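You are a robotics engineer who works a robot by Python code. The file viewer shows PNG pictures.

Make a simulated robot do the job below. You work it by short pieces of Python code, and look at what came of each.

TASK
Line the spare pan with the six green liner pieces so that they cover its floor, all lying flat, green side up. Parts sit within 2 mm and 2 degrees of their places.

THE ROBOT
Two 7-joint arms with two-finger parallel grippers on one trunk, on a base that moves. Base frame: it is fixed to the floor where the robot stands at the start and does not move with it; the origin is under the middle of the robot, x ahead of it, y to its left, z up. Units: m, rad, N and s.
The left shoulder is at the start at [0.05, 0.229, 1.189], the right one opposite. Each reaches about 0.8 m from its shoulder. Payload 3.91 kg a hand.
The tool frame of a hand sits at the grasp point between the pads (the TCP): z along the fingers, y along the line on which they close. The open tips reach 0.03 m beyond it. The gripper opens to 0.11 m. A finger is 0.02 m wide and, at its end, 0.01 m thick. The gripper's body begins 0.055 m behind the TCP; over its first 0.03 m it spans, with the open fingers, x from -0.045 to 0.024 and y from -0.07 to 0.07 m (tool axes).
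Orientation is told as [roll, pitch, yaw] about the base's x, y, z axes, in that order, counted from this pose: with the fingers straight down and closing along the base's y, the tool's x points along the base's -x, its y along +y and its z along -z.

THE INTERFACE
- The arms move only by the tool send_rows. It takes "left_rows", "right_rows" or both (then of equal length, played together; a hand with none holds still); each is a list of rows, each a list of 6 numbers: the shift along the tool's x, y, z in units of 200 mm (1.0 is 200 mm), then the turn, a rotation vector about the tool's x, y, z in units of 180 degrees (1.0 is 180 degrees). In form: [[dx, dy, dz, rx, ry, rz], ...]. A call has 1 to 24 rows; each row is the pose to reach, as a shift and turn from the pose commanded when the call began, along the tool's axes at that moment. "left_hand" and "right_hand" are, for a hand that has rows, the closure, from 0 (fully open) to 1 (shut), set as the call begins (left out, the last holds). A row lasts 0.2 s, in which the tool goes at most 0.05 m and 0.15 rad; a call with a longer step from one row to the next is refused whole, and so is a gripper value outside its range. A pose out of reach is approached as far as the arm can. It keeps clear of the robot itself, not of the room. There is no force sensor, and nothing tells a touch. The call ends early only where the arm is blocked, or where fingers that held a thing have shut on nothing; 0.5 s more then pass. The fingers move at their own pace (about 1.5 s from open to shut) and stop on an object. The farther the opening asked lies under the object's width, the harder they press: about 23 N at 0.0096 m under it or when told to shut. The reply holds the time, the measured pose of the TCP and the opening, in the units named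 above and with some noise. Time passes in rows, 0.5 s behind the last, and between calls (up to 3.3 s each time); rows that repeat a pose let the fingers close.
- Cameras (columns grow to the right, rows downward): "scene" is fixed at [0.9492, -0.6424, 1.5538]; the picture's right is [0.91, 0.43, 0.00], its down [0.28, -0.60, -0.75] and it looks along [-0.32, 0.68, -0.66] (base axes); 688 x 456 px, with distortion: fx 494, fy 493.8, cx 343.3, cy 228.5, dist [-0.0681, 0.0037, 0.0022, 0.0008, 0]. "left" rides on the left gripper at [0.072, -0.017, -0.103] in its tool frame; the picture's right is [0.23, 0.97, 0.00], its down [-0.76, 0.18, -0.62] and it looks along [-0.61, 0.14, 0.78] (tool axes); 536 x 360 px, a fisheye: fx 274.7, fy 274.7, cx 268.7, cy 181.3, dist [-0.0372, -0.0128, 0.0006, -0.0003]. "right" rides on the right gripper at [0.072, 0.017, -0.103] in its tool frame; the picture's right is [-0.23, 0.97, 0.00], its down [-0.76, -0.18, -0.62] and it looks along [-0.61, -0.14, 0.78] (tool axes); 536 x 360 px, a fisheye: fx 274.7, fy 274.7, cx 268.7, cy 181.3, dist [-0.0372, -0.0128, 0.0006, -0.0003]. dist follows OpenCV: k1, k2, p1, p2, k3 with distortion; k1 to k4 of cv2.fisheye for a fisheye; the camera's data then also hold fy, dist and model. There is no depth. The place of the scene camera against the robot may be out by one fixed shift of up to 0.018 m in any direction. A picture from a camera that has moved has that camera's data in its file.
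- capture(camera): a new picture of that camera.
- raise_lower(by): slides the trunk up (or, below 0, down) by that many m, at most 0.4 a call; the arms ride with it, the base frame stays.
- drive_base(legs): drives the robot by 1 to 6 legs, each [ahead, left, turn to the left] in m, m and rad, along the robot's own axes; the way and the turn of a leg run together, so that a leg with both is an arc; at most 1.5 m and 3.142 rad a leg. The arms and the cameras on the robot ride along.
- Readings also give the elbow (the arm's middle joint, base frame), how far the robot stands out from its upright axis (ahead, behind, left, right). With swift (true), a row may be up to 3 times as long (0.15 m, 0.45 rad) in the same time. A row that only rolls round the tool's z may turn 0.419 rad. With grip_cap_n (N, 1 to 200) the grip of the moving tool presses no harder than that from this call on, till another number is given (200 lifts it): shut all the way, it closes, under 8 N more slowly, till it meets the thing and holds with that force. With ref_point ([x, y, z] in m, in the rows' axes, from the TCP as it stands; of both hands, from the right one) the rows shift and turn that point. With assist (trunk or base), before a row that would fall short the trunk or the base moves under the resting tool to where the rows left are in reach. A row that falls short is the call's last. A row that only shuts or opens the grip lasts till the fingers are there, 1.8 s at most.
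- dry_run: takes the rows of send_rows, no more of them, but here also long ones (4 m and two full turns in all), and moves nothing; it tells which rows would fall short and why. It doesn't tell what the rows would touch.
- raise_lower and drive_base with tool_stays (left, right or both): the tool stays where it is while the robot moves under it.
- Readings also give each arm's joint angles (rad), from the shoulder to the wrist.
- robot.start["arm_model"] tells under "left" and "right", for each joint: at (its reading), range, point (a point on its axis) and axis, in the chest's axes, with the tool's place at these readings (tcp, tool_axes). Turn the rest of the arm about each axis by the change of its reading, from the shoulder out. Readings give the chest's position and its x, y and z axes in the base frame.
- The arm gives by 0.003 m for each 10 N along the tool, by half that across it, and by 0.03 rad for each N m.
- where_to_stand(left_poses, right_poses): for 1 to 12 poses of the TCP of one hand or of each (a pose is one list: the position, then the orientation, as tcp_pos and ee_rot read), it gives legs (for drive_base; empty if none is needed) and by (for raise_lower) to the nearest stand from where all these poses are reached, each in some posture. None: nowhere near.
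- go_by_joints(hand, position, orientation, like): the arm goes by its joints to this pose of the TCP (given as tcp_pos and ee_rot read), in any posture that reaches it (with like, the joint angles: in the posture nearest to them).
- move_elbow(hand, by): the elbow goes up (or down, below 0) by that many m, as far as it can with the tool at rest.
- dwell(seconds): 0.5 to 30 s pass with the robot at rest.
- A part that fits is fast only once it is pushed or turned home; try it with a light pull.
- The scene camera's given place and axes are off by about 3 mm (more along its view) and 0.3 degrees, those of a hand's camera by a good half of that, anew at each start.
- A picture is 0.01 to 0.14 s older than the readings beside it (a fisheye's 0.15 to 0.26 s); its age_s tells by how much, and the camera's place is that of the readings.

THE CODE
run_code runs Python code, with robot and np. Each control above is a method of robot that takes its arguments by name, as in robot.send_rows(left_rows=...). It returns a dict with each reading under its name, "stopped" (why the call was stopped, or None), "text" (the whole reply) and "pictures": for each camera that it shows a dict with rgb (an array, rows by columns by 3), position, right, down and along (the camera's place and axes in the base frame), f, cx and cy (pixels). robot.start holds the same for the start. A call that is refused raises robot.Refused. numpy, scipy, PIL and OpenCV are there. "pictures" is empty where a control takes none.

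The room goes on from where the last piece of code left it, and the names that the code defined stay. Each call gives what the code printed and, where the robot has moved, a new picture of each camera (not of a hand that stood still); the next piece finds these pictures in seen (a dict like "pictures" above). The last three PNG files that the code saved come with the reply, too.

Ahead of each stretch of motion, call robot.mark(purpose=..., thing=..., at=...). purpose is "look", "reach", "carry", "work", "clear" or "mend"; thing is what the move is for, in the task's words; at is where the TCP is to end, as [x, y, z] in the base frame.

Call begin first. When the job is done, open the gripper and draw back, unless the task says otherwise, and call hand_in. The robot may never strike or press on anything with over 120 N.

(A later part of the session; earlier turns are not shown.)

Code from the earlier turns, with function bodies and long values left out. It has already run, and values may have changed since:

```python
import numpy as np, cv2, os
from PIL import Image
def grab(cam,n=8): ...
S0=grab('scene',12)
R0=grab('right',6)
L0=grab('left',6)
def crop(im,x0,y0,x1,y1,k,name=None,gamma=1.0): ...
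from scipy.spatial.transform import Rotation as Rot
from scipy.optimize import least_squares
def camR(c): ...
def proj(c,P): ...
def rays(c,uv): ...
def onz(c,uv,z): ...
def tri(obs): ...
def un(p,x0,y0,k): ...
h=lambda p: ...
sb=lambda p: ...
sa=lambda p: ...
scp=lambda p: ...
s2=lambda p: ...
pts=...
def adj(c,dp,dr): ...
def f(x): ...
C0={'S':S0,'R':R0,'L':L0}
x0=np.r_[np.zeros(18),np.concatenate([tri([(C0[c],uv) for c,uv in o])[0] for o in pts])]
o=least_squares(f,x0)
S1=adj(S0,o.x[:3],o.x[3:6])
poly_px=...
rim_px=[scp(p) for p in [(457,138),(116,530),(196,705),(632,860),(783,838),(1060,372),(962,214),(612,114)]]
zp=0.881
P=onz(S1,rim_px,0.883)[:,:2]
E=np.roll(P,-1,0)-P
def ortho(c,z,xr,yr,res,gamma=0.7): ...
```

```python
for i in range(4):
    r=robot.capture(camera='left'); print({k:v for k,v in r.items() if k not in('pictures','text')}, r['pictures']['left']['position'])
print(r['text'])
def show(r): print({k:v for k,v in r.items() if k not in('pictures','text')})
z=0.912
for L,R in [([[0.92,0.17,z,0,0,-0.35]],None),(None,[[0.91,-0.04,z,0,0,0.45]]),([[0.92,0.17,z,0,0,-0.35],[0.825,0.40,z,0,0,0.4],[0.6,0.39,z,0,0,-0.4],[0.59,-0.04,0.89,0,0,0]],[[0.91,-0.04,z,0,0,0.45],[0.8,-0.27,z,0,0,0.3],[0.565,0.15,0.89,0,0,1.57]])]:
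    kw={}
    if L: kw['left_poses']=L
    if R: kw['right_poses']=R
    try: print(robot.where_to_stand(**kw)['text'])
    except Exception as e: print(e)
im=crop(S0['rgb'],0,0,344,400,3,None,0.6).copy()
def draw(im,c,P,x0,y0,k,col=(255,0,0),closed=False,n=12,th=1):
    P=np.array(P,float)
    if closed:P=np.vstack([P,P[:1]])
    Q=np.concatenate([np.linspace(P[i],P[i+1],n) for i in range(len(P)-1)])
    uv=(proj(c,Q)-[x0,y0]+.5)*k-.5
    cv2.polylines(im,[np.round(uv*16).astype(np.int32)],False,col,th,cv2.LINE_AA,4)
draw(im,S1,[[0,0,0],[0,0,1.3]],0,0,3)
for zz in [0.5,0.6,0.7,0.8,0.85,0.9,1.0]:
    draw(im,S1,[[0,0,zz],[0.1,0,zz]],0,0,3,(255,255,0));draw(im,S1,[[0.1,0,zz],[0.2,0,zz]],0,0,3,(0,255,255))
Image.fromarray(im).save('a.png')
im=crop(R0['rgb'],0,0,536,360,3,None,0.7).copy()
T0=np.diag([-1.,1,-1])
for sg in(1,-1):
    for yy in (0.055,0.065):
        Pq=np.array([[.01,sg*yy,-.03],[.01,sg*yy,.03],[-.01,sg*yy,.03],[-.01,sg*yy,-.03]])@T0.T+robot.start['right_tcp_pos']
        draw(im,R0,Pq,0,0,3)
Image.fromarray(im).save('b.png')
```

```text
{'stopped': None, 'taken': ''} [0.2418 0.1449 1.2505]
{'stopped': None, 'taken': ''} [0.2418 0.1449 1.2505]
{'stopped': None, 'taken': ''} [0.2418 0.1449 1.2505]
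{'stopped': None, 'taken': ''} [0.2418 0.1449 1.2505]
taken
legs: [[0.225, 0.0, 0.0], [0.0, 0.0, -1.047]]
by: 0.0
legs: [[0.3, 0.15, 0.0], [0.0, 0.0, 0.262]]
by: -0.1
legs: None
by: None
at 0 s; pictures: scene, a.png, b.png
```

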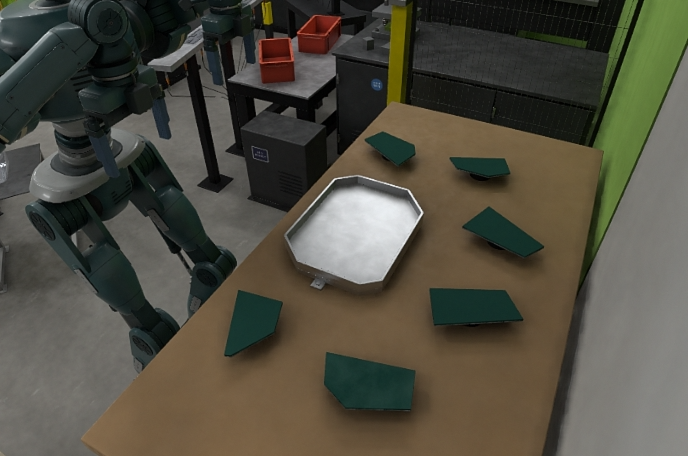

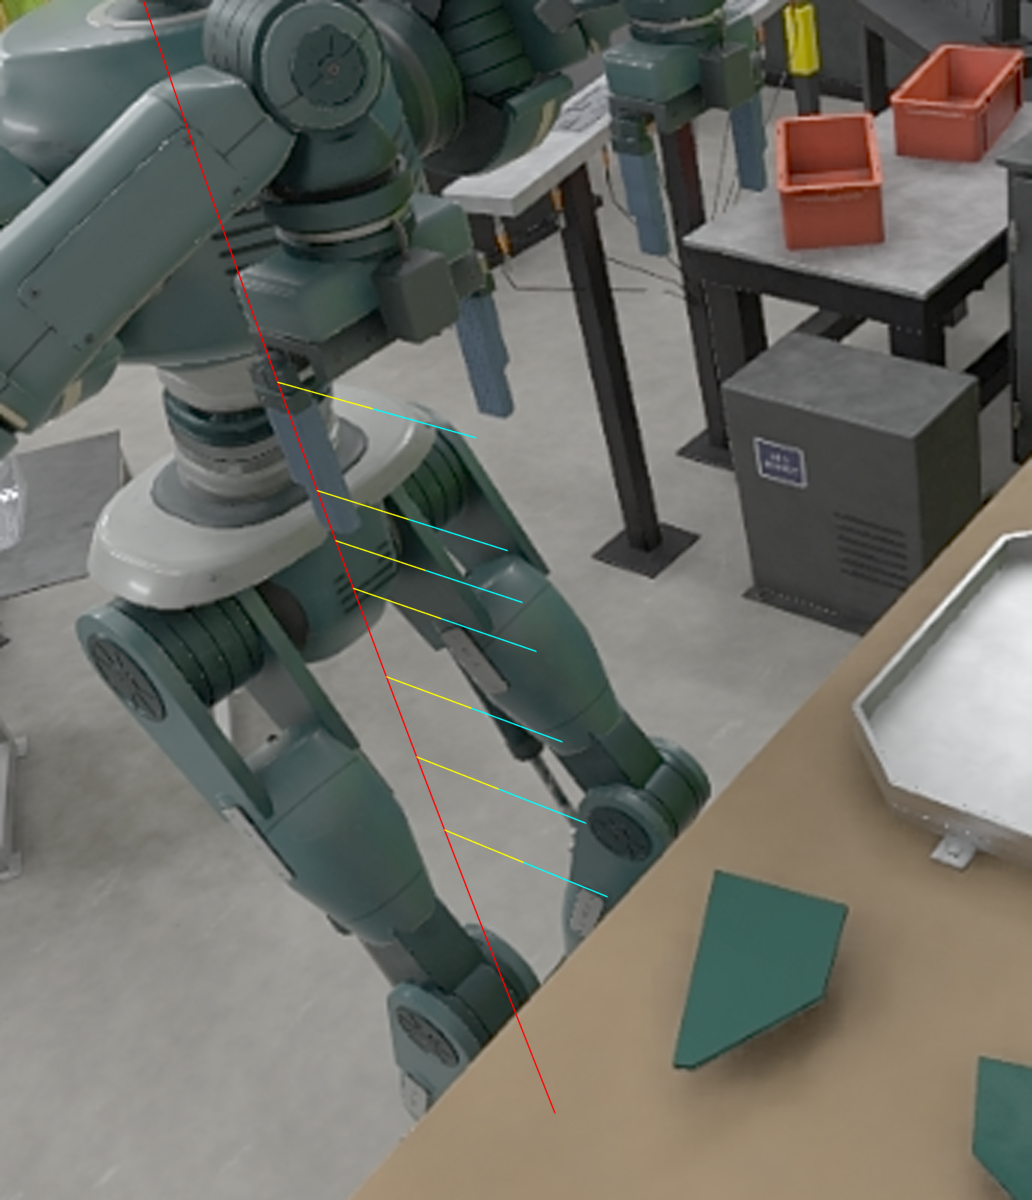

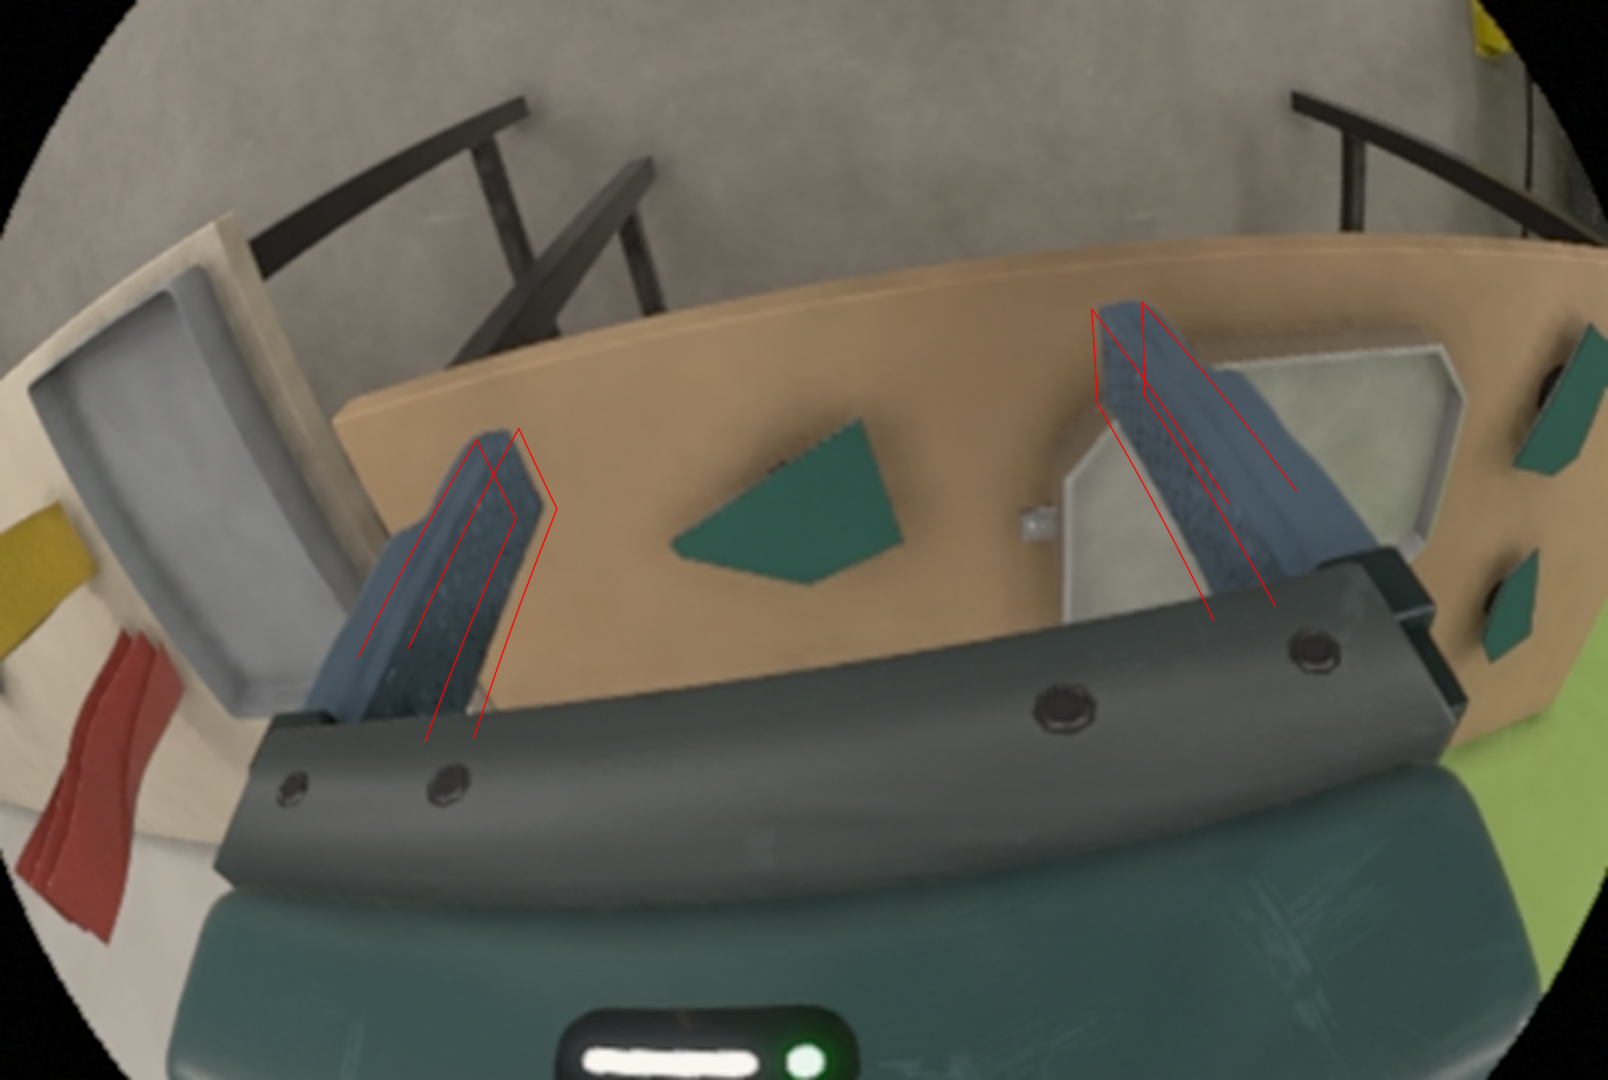

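```python
from scipy.ndimage import map_coordinates, gaussian_filter1d
def R2(t): return np.array([[np.cos(t),-np.sin(t)],[np.sin(t),np.cos(t)]])
def isect(l1,l2): return np.linalg.solve(np.array([l1[:2],l2[:2]]),[l1[2],l2[2]])
def polyl(L): # lines (nx,ny,d), outward normals, CCW; vertex i starts edge i
    L=np.array(L);M=np.roll(L,1,0);det=M[:,0]*L[:,1]-M[:,1]*L[:,0]
    return np.c_[(M[:,2]*L[:,1]-M[:,1]*L[:,2])/det,(M[:,0]*L[:,2]-M[:,2]*L[:,0])/det]
def line2(p,q):
    e=(q-p)/np.linalg.norm(q-p);n=np.array([e[1],-e[0]]);return np.array([np.arctan2(n[1],n[0]),n@p])
def cen(P):
    Q=np.roll(P,-1,0);w=P[:,0]*Q[:,1]-Q[:,0]*P[:,1];return ((P+Q)*w[:,None]).sum(0)/(3*w.sum())
def rigid(P,Q):
    a=P-P.mean(0);b=Q-Q.mean(0);t=np.arctan2((a[:,0]*b[:,1]-a[:,1]*b[:,0]).sum(),(a*b).sum());return np.r_[Q.mean(0)-R2(t)@P.mean(0),t]
def tf(p,P): return P@R2(p[2]).T+p[:2]
WALLS=['near','NR','right','FR','far','FL','left','NL']
DEF={'A':['-AD','far','FL','left','-Bc'],'B':['left','NL','near','-M','Bc'],'C':['-Fc','M','near','-EC'],
     'D':['far','AD','-Bc','-M'],'E':['near','NR','right','-Fc','EC'],'F':['Fc','right','FR','far','M']}
def getline(G,n,off=0):
    sg=-1 if n[0]=='-' else 1;n=n.lstrip('-')
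    if n in('near','far'): t,d=(np.pi if n=='near' else 0),G['ab'][0]
    elif n in('left','right'): t,d=(np.pi/2 if n=='left' else -np.pi/2),G['ab'][1]
    else: t,d=G[n]
    return np.array([sg*np.cos(t),sg*np.sin(t),sg*d+off])
def panpoly(G,off=0): return polyl([getline(G,n,off) for n in WALLS])
def cell(G,k): return polyl([getline(G,n,-G['gap'][0] if n in WALLS else -G['gap'][1]/2) for n in DEF[k]])
rim=onz(S1,rim_px,0.886)[:,:2]
pp=np.r_[(rim[[0,1,4,5],0].mean()),rim[[2,3,6,7],1].mean(),np.radians(-1.3)]
rl=(rim-pp[:2])@R2(pp[2])
G={'pan':pp,'ab':np.array([0.110,0.1515]),'gap':np.array([.001,.0015])}
for i,n in enumerate(WALLS):
    if n.isupper():G[n]=line2(rl[i],rl[(i+1)%8])
m0=rl[0]+[0,-.0975];m1=rl[4]+[0,.106];u=(m1-m0)/np.linalg.norm(m1-m0)
G['M']=line2(m1,m0);f0=m1-u*.0665;f1=rl[2]+[.058,0];G['Fc']=line2(f0,f1)
G['EC']=line2(f1+(f0-f1)/np.linalg.norm(f0-f1)*.0635,rl[1]+[0,.0505])
b0=m0+u*.0685;b1=rl[7]+[.059,0];G['Bc']=line2(b0,b1)
G['AD']=line2(rl[5]+[0,-.0115],b0+(b1-b0)/np.linalg.norm(b1-b0)*.059)
CEN={k:cen(cell(G,k)) for k in DEF}   # fixed piece origins in the pan frame
def shape(G,k): return cell(G,k)-CEN[k]
for k in DEF:
    Q=onz(S1,poly_px[k],0.8835)[:,:2];p=rigid(shape(G,k),Q);G['p'+k]=p
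    print(k,p[:2],np.degrees(p[2]),np.abs(tf(p,shape(G,k))-Q).max())
G['zs']=np.array([0.8835]);G['zr']=np.array([0.886]);G['wt']=np.array([0.004]);G['zf']=np.array([0.855]);G['th']=np.array([0.004])
def z3(P,z): return np.c_[P,np.full(len(P),float(np.ravel(z)[0]))]
im=ortho(S1,0.884,(0.42,1.05),(-0.5,0.6),0.0007).copy()
o2=lambda P:np.round(np.c_[(0.6-P[:,1])/.0007,(1.05-P[:,0])/.0007]*16).astype(np.int32)
for k in DEF:
    for P in (tf(G['p'+k],shape(G,k)),tf(G['pan'],cell(G,k))):
        cv2.polylines(im,[o2(P)],True,(255,0,0),1,cv2.LINE_AA,4);cv2.putText(im,k,tuple(int(v) for v in o2(cen(P)[None])[0]//16),0,0.8,(0,0,255),2)
Image.fromarray(im).save('a.png')
crop(S0['rgb'],385,395,425,420,30,'b.png',0.6)
crop(S0['rgb'],465,225,550,265,16,'c.png',0.6)
```

```text
A [ 0.577  -0.2357] -71.0205084063329 0.001086164655969446
B [ 0.8043 -0.2629] 113.49392142485945 0.0012276872902339253
C [ 0.9103 -0.0461] -140.86835767837448 0.0012339459757925789
D [0.9183 0.1738] 158.78244856885107 0.0008033053046554162
E [0.8252 0.3982] 40.21990920216642 0.0016911133420992597
F [0.5956 0.3839] 74.14951045300762 0.0022427193282752445
at 0 s; pictures: a.png, b.png, c.png
```

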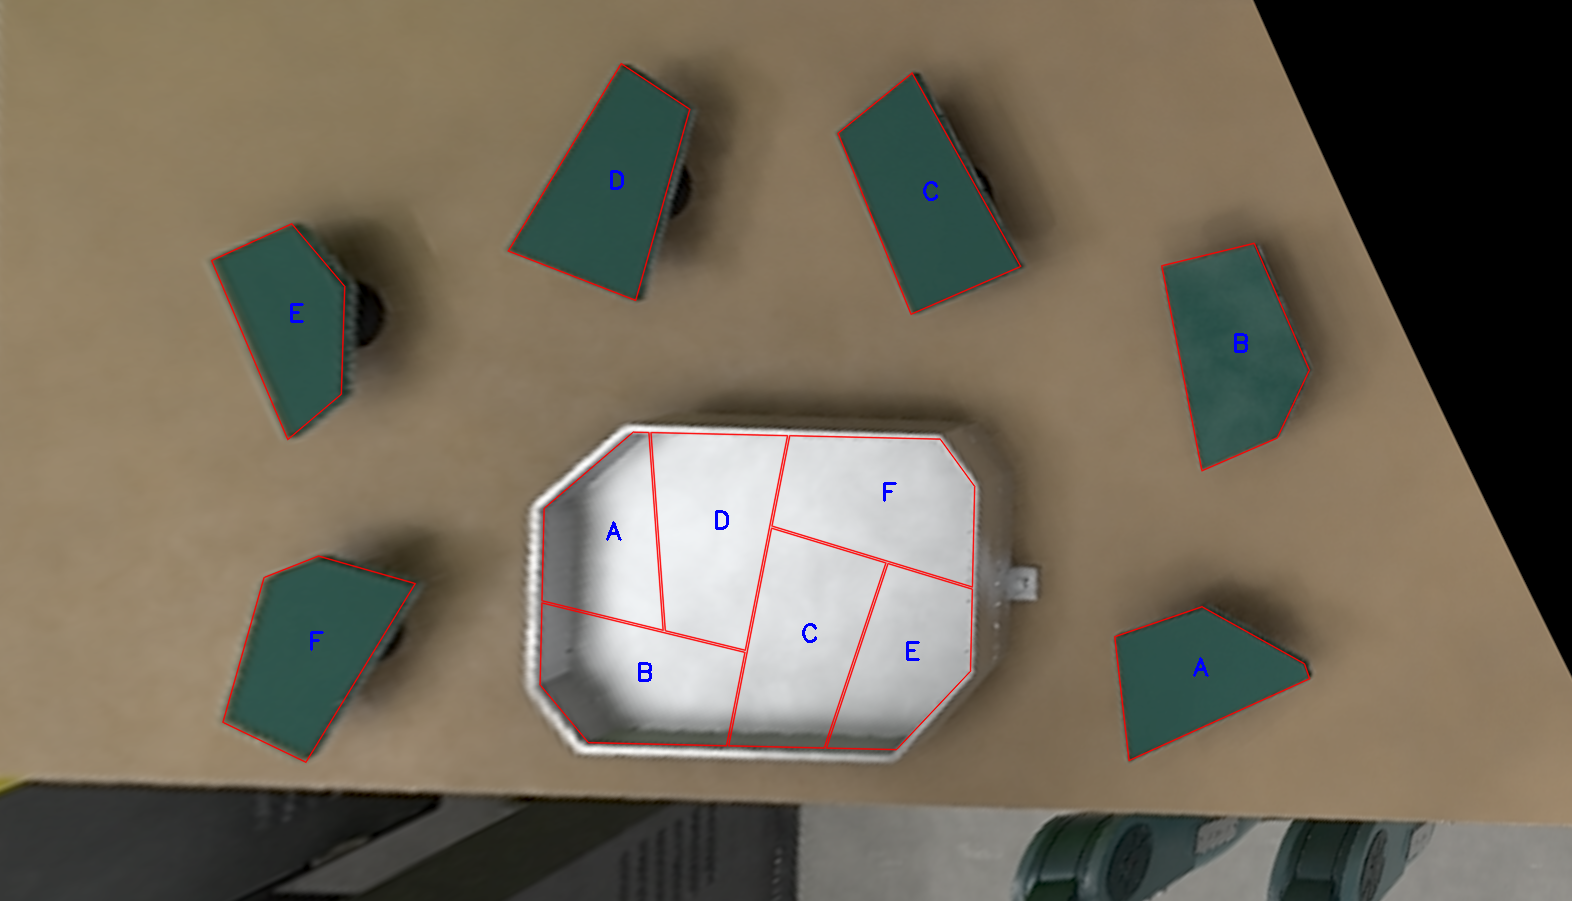

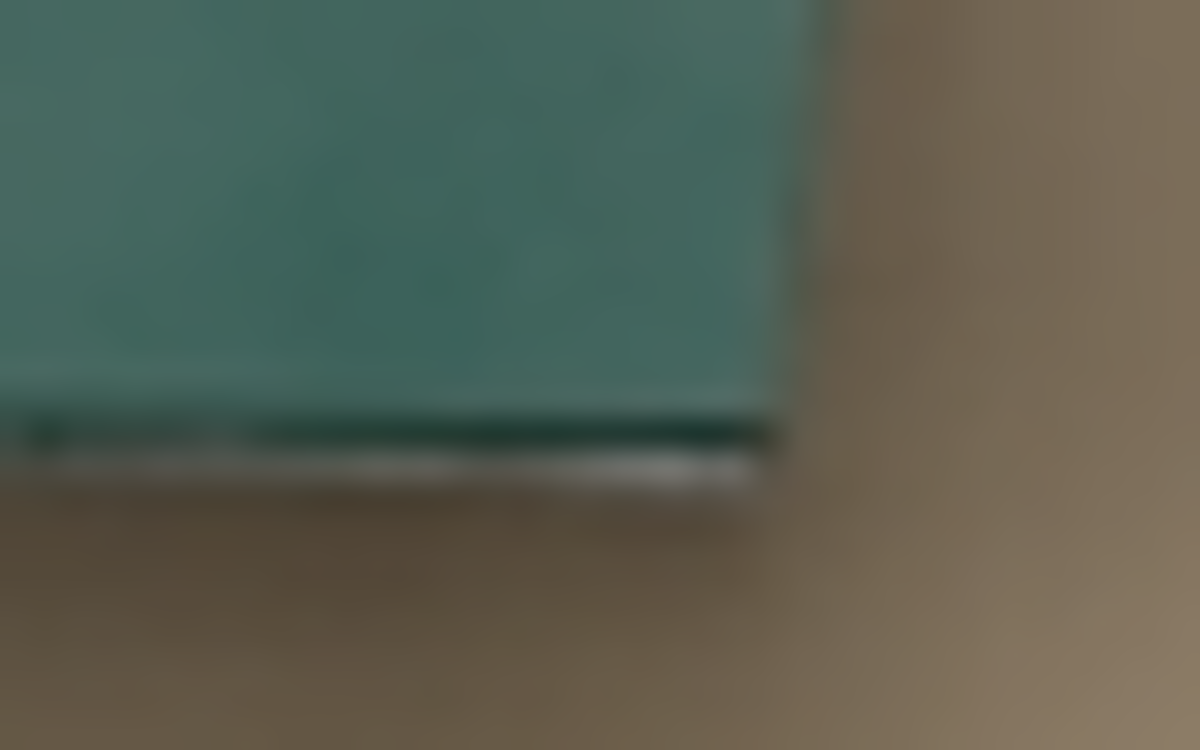

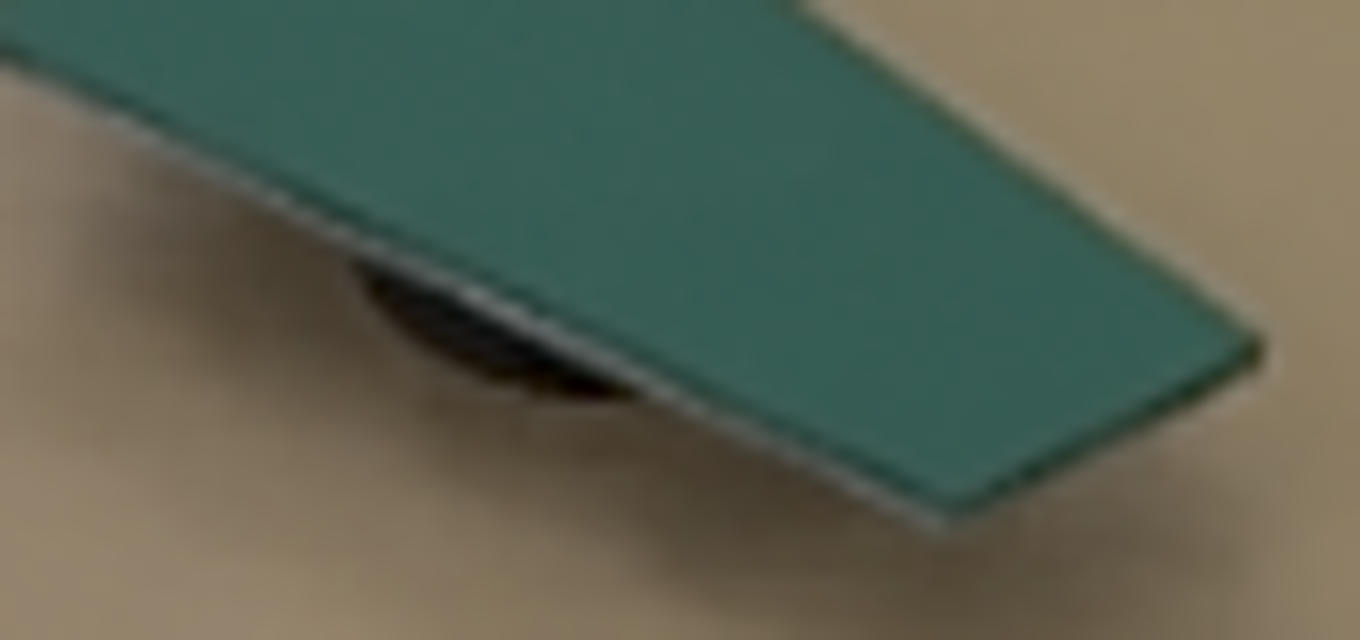

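```python
P=onz(S1,[[405,408.5]],0.8835)[0];print('px per mm z',proj(S1,P-[0,0,.001])-proj(S1,P))
def wrap(a): return (a+np.pi)%(2*np.pi)-np.pi
GE={'A':('-AD','left'),'B':('Bc','near'),'C':('M','-EC'),'D':('AD','-M'),'E':('EC','right'),'F':('Fc','far')}
def strip(P,x0,x1): # y extent of polygon P within x0..x1
    ys=[]
    for a,b in zip(P,np.roll(P,-1,0)):
        if x0<=a[0]<=x1: ys.append(a[1])
        for x in(x0,x1):
            if (a[0]-x)*(b[0]-x)<0: ys.append(a[1]+(b[1]-a[1])*(x-a[0])/(b[0]-a[0]))
    return min(ys),max(ys)
def grasp(G,k):
    n1=getline(G,GE[k][0])[:2];n2=getline(G,GE[k][1])[:2]
    y=n1 if k=='E' else n1-n2
    psi=np.arctan2(y[1],y[0])-np.pi/2
    P=shape(G,k)@R2(psi);c=cen(P)
    narrow=np.sign((n1+n2)@R2(psi)[:,0])
    x=c[0]+narrow*0.009
    if k=='E': x=(P[2,0]+c[0])/2
    lo,hi=strip(P,x-.01,x+.01)
    return np.r_[R2(psi)@[x,(lo+hi)/2],psi],hi-lo
def comp(a,b): return np.r_[a[:2]+R2(a[2])@b[:2],wrap(a[2]+b[2])]
def inv(a): return np.r_[-R2(-a[2])@a[:2],-a[2]]
def goal(G,k): return comp(G['pan'],np.r_[CEN[k],0])
for k in DEF:
    g,w=grasp(G,k);a=comp(G['p'+k],g);b=comp(goal(G,k),g)
    print(k,'w',round(w,4),'pick',a[:2],np.degrees(a[2]).round(1),'place',b[:2],np.degrees(b[2]).round(1))
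def Rtool(rpy): return Rot.from_euler('xyz',rpy).as_matrix()@T0
def row(p0,R0_,p,R): return list(R0_.T@(np.array(p)-p0)/0.2)+list(Rot.from_matrix(R0_.T@R).as_rotvec()/np.pi)
def dry(hand,poses,base=(0,0),dz=0):
    p0=np.array(robot.start[hand+'_tcp_pos']);Ra=Rtool(robot.start[hand+'_ee_rot'])
    rows=[row(p0,Ra,[p[0]-base[0],p[1]-base[1],p[2]-dz],Rtool([0,0,np.radians(p[3])])) for p in poses]
    try: return robot.dry_run(**{hand+'_rows':rows})['text']
    except Exception as e: return str(e)
print(dry('left',[[0.6,0.385,0.91,-23],[0.7,0.0,0.885,-97]],(0.32,0.07)))
print(dry('left',[[0.92,0.17,0.91,-23],[0.68,0.1,0.885,-3]],(0.32,0.07)))
print(dry('left',[[0.92,0.17,0.91,-23],[0.68,0.1,0.885,-3]],(0.27,0.07)))
```

```text
px per mm z [[-0.0569  0.3403]]
A w 0.0793 pick [ 0.5847 -0.2423] 111.7 place [0.6814 0.1806] -178.6
B w 0.0819 pick [ 0.8138 -0.2632] 17.3 place [0.5692 0.1458] -97.5
C w 0.0748 pick [ 0.9181 -0.0416] -154.4 place [0.5922 0.0403] -14.8
D w 0.0781 pick [0.9263 0.1698] 156.6 place [0.6713 0.1017] -3.5
E w 0.0786 pick [0.8311 0.3938] 23.1 place [ 0.5895 -0.0406] -18.5
F w 0.0844 pick [0.5883 0.3898] 156.3 place [ 0.7036 -0.0084] 80.9
every row is in reach
every row is in reach
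left hand would fall short: row 1 (row 1: the arm is stretched; short by 0.011 m and 0.017 rad; another posture of the arm reaches the last pose; with assist the robot looks for a place from which the rows are in reach)
at 0 s; pictures: scene
```

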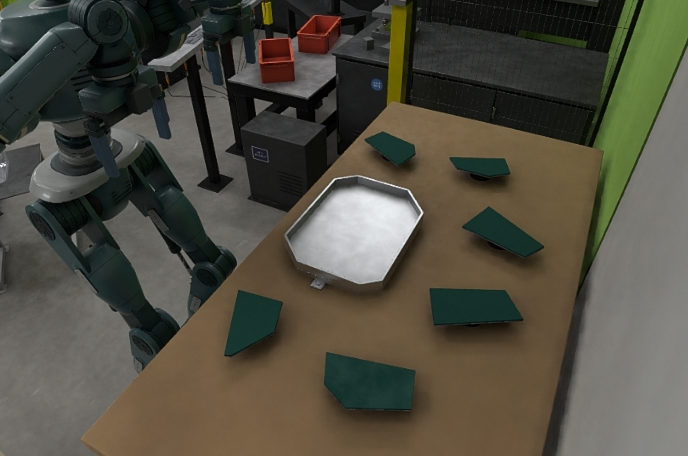

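```python
Ls=[[.588,.39,1.0,-24],[.588,.39,.907,-24],[.69,0,.98,-99],[.69,0,.885,-99],[.831,.394,1.0,23],[.831,.394,.907,23],[.59,-.03,.98,-18],[.59,-.04,.885,-18],[.62,.4,1.0,-20],[.926,.17,1.0,-23],[.926,.17,.907,-23],[.8,.13,.98,-100],[.671,.1,.98,-183.5],[.671,.1,.885,-183.5]]
Rs=[[.8,-.08,1.05,-80],[.918,-.042,1.0,-154],[.918,-.042,.907,-154],[.75,0,.98,-85],[.592,.04,.98,-15],[.592,.04,.885,-15],[.814,-.263,1.0,17.3],[.814,-.263,.907,17.3],[.58,.145,.98,-97.5],[.569,.146,.885,-97.5],[.585,-.242,1.0,-68],[.585,-.242,.907,-68],[.68,.17,.98,1.4],[.68,.18,.885,1.4]]
for base in [(0.32,0.07),(0.32,0.03),(0.30,0.03),(0.30,0.0)]:
  for dz in (0,):
    print(base,dz);print(' L',dry('left',Ls,base,dz));print(' R',dry('right',Rs,base,dz))
```

```text
(0.32, 0.07) 0
 L left hand would fall short: row 13, 14 (row 13: joint 3, 7 at its end (1 is at the shoulder); short by 0.028 m and 1.03 rad; another posture of the arm reaches the last pose; with assist the robot looks for a place from which the rows are in reach)
 R right hand would fall short: row 11, 12, 13, 14 (row 11: joint 4 at its end (1 is at the shoulder); short by 0.158 m and 0.209 rad; another posture of the arm reaches the last pose; with assist the robot looks for a place from which the rows are in reach)
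(0.32, 0.03) 0
 L left hand would fall short: row 13, 14 (row 13: joint 3, 7 at its end (1 is at the shoulder); short by 0.031 m and 1.134 rad; another posture of the arm reaches the last pose; with assist the robot looks for a place from which the rows are in reach)
 R right hand would fall short: row 9, 10, 11, 12, 13, 14 (row 9: the arm would meet the other arm; short by 0.072 m and 0.297 rad; another posture of the arm reaches the last pose; with assist the robot looks for a place from which the rows are in reach)
(0.3, 0.03) 0
 L left hand would fall short: row 13, 14 (row 13: joint 3, 7 at its end (1 is at the shoulder); short by 0.031 m and 1.082 rad; another posture of the arm reaches the last pose; with assist the robot looks for a place from which the rows are in reach)
 R right hand would fall short: row 9, 10, 11 (row 9: the arm would meet the other arm; short by 0.074 m and 0.297 rad; another posture of the arm reaches the last pose; with assist the robot looks for a place from which the rows are in reach)
(0.3, 0.0) 0
 L left hand would fall short: row 13, 14 (row 13: joint 3, 7 at its end (1 is at the shoulder); short by 0.031 m and 1.117 rad; another posture of the arm reaches the last pose; with assist the robot looks for a place from which the rows are in reach)
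 R right hand would fall short: row 9, 10, 11, 13, 14 (row 9: the arm would meet the other arm; short by 0.106 m and 0.454 rad; another posture of the arm reaches the last pose; with assist the robot looks for a place from which the rows are in reach)
at 0 s; pictures: scene
```

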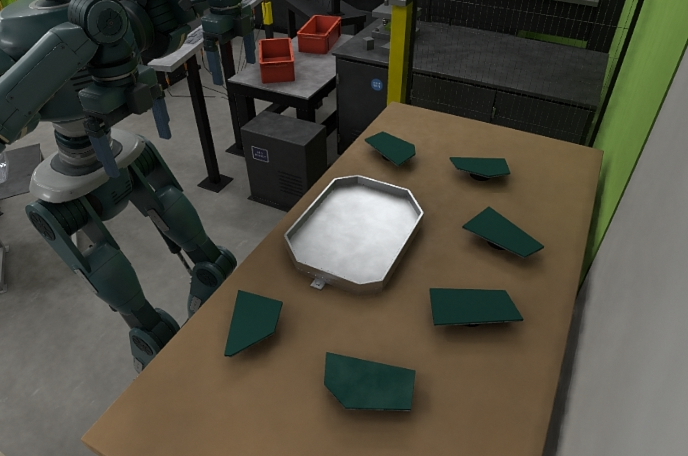

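```python
def dry(hand,poses,base=(0,0),dz=0):
    p0=np.array(robot.start[hand+'_tcp_pos'])
    rows=[list(T0.T@(np.array([p[0]-base[0],p[1]-base[1],p[2]-dz])-p0)/.2)+[0,0,-p[3]/180] for p in poses]
    oth='left' if hand=='right' else 'right';sg=1 if oth=='left' else -1
    try: return robot.dry_run(**{hand+'_rows':rows,oth+'_rows':[[-0.4,sg*0.9,0,0,0,0]]*len(rows)})['text']
    except Exception as e: return str(e)
Rs=[[.75,-.263,1.08,10],[.814,-.263,0.98,24],[.814,-.263,.907,24],[.814,-.263,.96,17.3],[.58,.14,.96,-97.5],[.565,.15,.885,-97.5],[.565,.15,.98,-97.5],[.585,-.242,0.98,-68],[.585,-.242,.907,-68],[.68,.17,.98,1.4],[.68,.19,.885,1.4]]
for base in [(0.25,0.03),(0.26,0.0),(0.27,0.03),(0.28,0.04),(0.29,0.06),(0.30,0.07)]:
    print(base,dry('right',Rs,base))
Ls=[[.8,.25,1.1,-10],[.926,.17,1.0,-23],[.926,.17,.907,-23],[.8,.13,.98,-100],[.671,.1,.98,-183.5],[.671,.1,.885,-183.5],[.671,.1,.98,-170],[.62,.3,.98,-90],[.588,.39,.98,-24],[.588,.39,.907,-24],[.69,0,.98,-99],[.69,0,.885,-99],[.831,.394,1.0,23],[.831,.394,.907,23],[.59,-.03,.98,-18],[.59,-.045,.885,-18]]
Rs=[[.8,-.08,1.05,-80],[.918,-.042,1.0,-154],[.918,-.042,.907,-154],[.75,0,.98,-85],[.592,.04,.98,-15],[.592,.04,.885,-15]]
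for base in [(0.29,0.05),(0.30,0.05),(0.31,0.04),(0.32,0.04)]:
    print(base,dry('left',Ls,base));print('   ',dry('right',Rs,base))
```

```text
(0.25, 0.03) right hand would fall short: row 2, 3 (row 2: joint 7 at its end (1 is at the shoulder); short by 0.009 m and 0.017 rad; another posture of the arm reaches the last pose; with assist the robot looks for a place from which the rows are in reach)
(0.26, 0.0) every row is in reach
(0.27, 0.03) every row is in reach
(0.28, 0.04) every row is in reach
(0.29, 0.06) right hand would fall short: row 3 (row 3: joint 7 at its end (1 is at the shoulder); short by 0.07 m and 0.0 rad; another posture of the arm reaches the last pose; with assist the robot looks for a place from which the rows are in reach)
(0.3, 0.07) right hand would fall short: row 3 (row 3: joint 7 at its end (1 is at the shoulder); short by 0.055 m and 0.017 rad; another posture of the arm reaches the last pose; with assist the robot looks for a place from which the rows are in reach)
(0.29, 0.05) every row is in reach
    every row is in reach
(0.3, 0.05) every row is in reach
    every row is in reach
(0.31, 0.04) every row is in reach
    every row is in reach
(0.32, 0.04) every row is in reach
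    every row is in reach
at 0 s; pictures: scene
```

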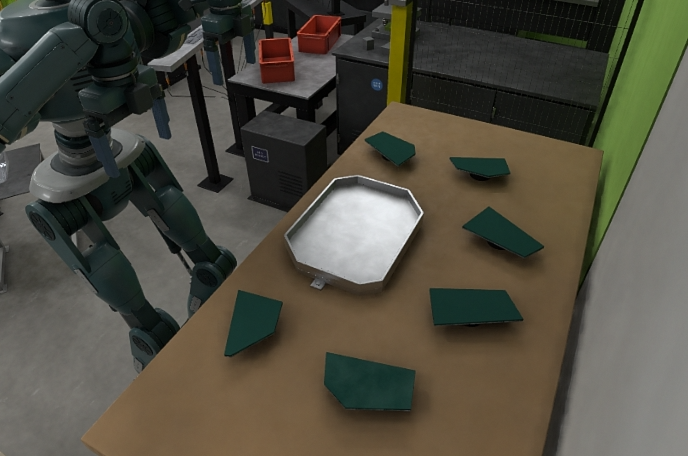

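```python
Rs1=[[.75,-.263,1.08,10],[.814,-.263,0.98,19],[.814,-.263,.907,19],[.814,-.263,.96,17.3],[.58,.14,.96,-97.5],[.565,.15,.885,-97.5],[.565,.15,.96,-97.5],[.585,-.242,0.95,-68],[.585,-.242,.907,-68],[.68,.17,.96,1.4],[.68,.19,.885,1.4]]
for base in [(0.28,0.05),(0.29,0.04),(0.29,0.05),(0.29,0.06),(0.30,0.04),(0.30,0.05),(0.30,0.06),(0.31,0.05),(0.31,0.06)]:
    print(base,[t[:110] for t in (dry('right',Rs1,base),dry('left',Ls,base),dry('right',Rs,base))])
```

```text
(0.28, 0.05) ['every row is in reach', 'every row is in reach', 'every row is in reach']
(0.29, 0.04) ['every row is in reach', 'every row is in reach', 'every row is in reach']
(0.29, 0.05) ['every row is in reach', 'every row is in reach', 'every row is in reach']
(0.29, 0.06) ['every row is in reach', 'every row is in reach', 'every row is in reach']
(0.3, 0.04) ['every row is in reach', 'every row is in reach', 'every row is in reach']
(0.3, 0.05) ['every row is in reach', 'every row is in reach', 'every row is in reach']
(0.3, 0.06) ['every row is in reach', 'every row is in reach', 'every row is in reach']
(0.31, 0.05) ['every row is in reach', 'every row is in reach', 'every row is in reach']
(0.31, 0.06) ['every row is in reach', 'every row is in reach', 'every row is in reach']
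at 0 s; pictures: scene
```

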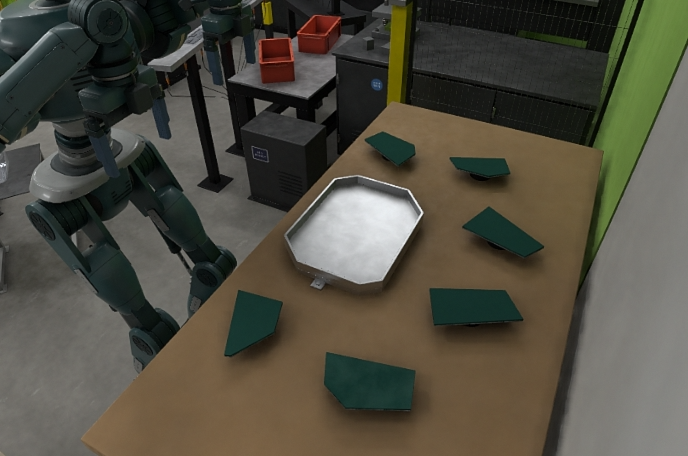

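```python
robot.mark(purpose='reach',thing='green liner pieces',at=[0.672,-0.142,1.159])
r=robot.drive_base(legs=[[0.30,0.045,0]]);print(r['text']);LAST=r
R1=grab('right',8);L1=grab('left',8);S2=grab('scene',4)
for c in (R1,L1): print({k:v for k,v in c.items() if k!='rgb'})
crop(R1['rgb'],0,0,536,280,3,'a.png',0.7);crop(L1['rgb'],0,0,536,280,3,'b.png',0.7)
```

```text
time: 2.4
left_tcp_pos: [0.6175, 0.203, 1.1466]
left_ee_rot: [0.0, 0.0, -0.001]
left_gripper_width: 0.1099
left_joint angles: [1.888, 0.838, -1.358, 2.208, 2.019, -1.791, 1.445]
left_elbow: [0.5629, 0.4877, 1.2622]
right_tcp_pos: [0.6756, -0.1434, 1.1594]
right_ee_rot: [-0.002, 0.001, -0.003]
right_gripper_width: 0.1098
right_joint angles: [1.649, 0.801, -1.108, 2.005, -1.283, 2.011, -1.861]
right_elbow: [0.5769, -0.3932, 1.2141]
trunk travel left (down, up): [-0.409, 0.094]
robot x, y, heading: [0.302, 0.0441, -0.004]
stands out: [0.418, 0.295, 0.51, 0.508]
chest position: [0.3033, 0.0442, 1.1874]
chest axes: [[1.0, -0.0015, -0.0004], [0.0015, 1.0, -0.0001], [0.0004, 0.0001, 1.0]]
{'position': array([ 0.6031, -0.1263,  1.2625]), 'right': array([0.2279, 0.9736, 0.0015]), 'down': array([ 0.7605, -0.1791,  0.6241]), 'along': array([ 0.608 , -0.1412, -0.7813]), 'f': 274.7, 'cx': 268.7, 'cy': 181.3, 'fy': 274.7, 'dist': array([-0.0372, -0.0128,  0.0006, -0.0003]), 'model': 'fisheye', 'age_s': 0.201, 'std': np.float32(2.6338813)}
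{'position': array([0.5453, 0.1877, 1.25  ]), 'right': array([-0.2259,  0.9741, -0.0004]), 'down': array([0.7617, 0.1769, 0.6233]), 'along': array([ 0.6073,  0.1405, -0.782 ]), 'f': 274.7, 'cx': 268.7, 'cy': 181.3, 'fy': 274.7, 'dist': array([-0.0372, -0.0128,  0.0006, -0.0003]), 'model': 'fisheye', 'age_s': 0.221, 'std': np.float32(2.8871973)}
at 2 s; pictures: scene, right, left, a.png, b.png
```

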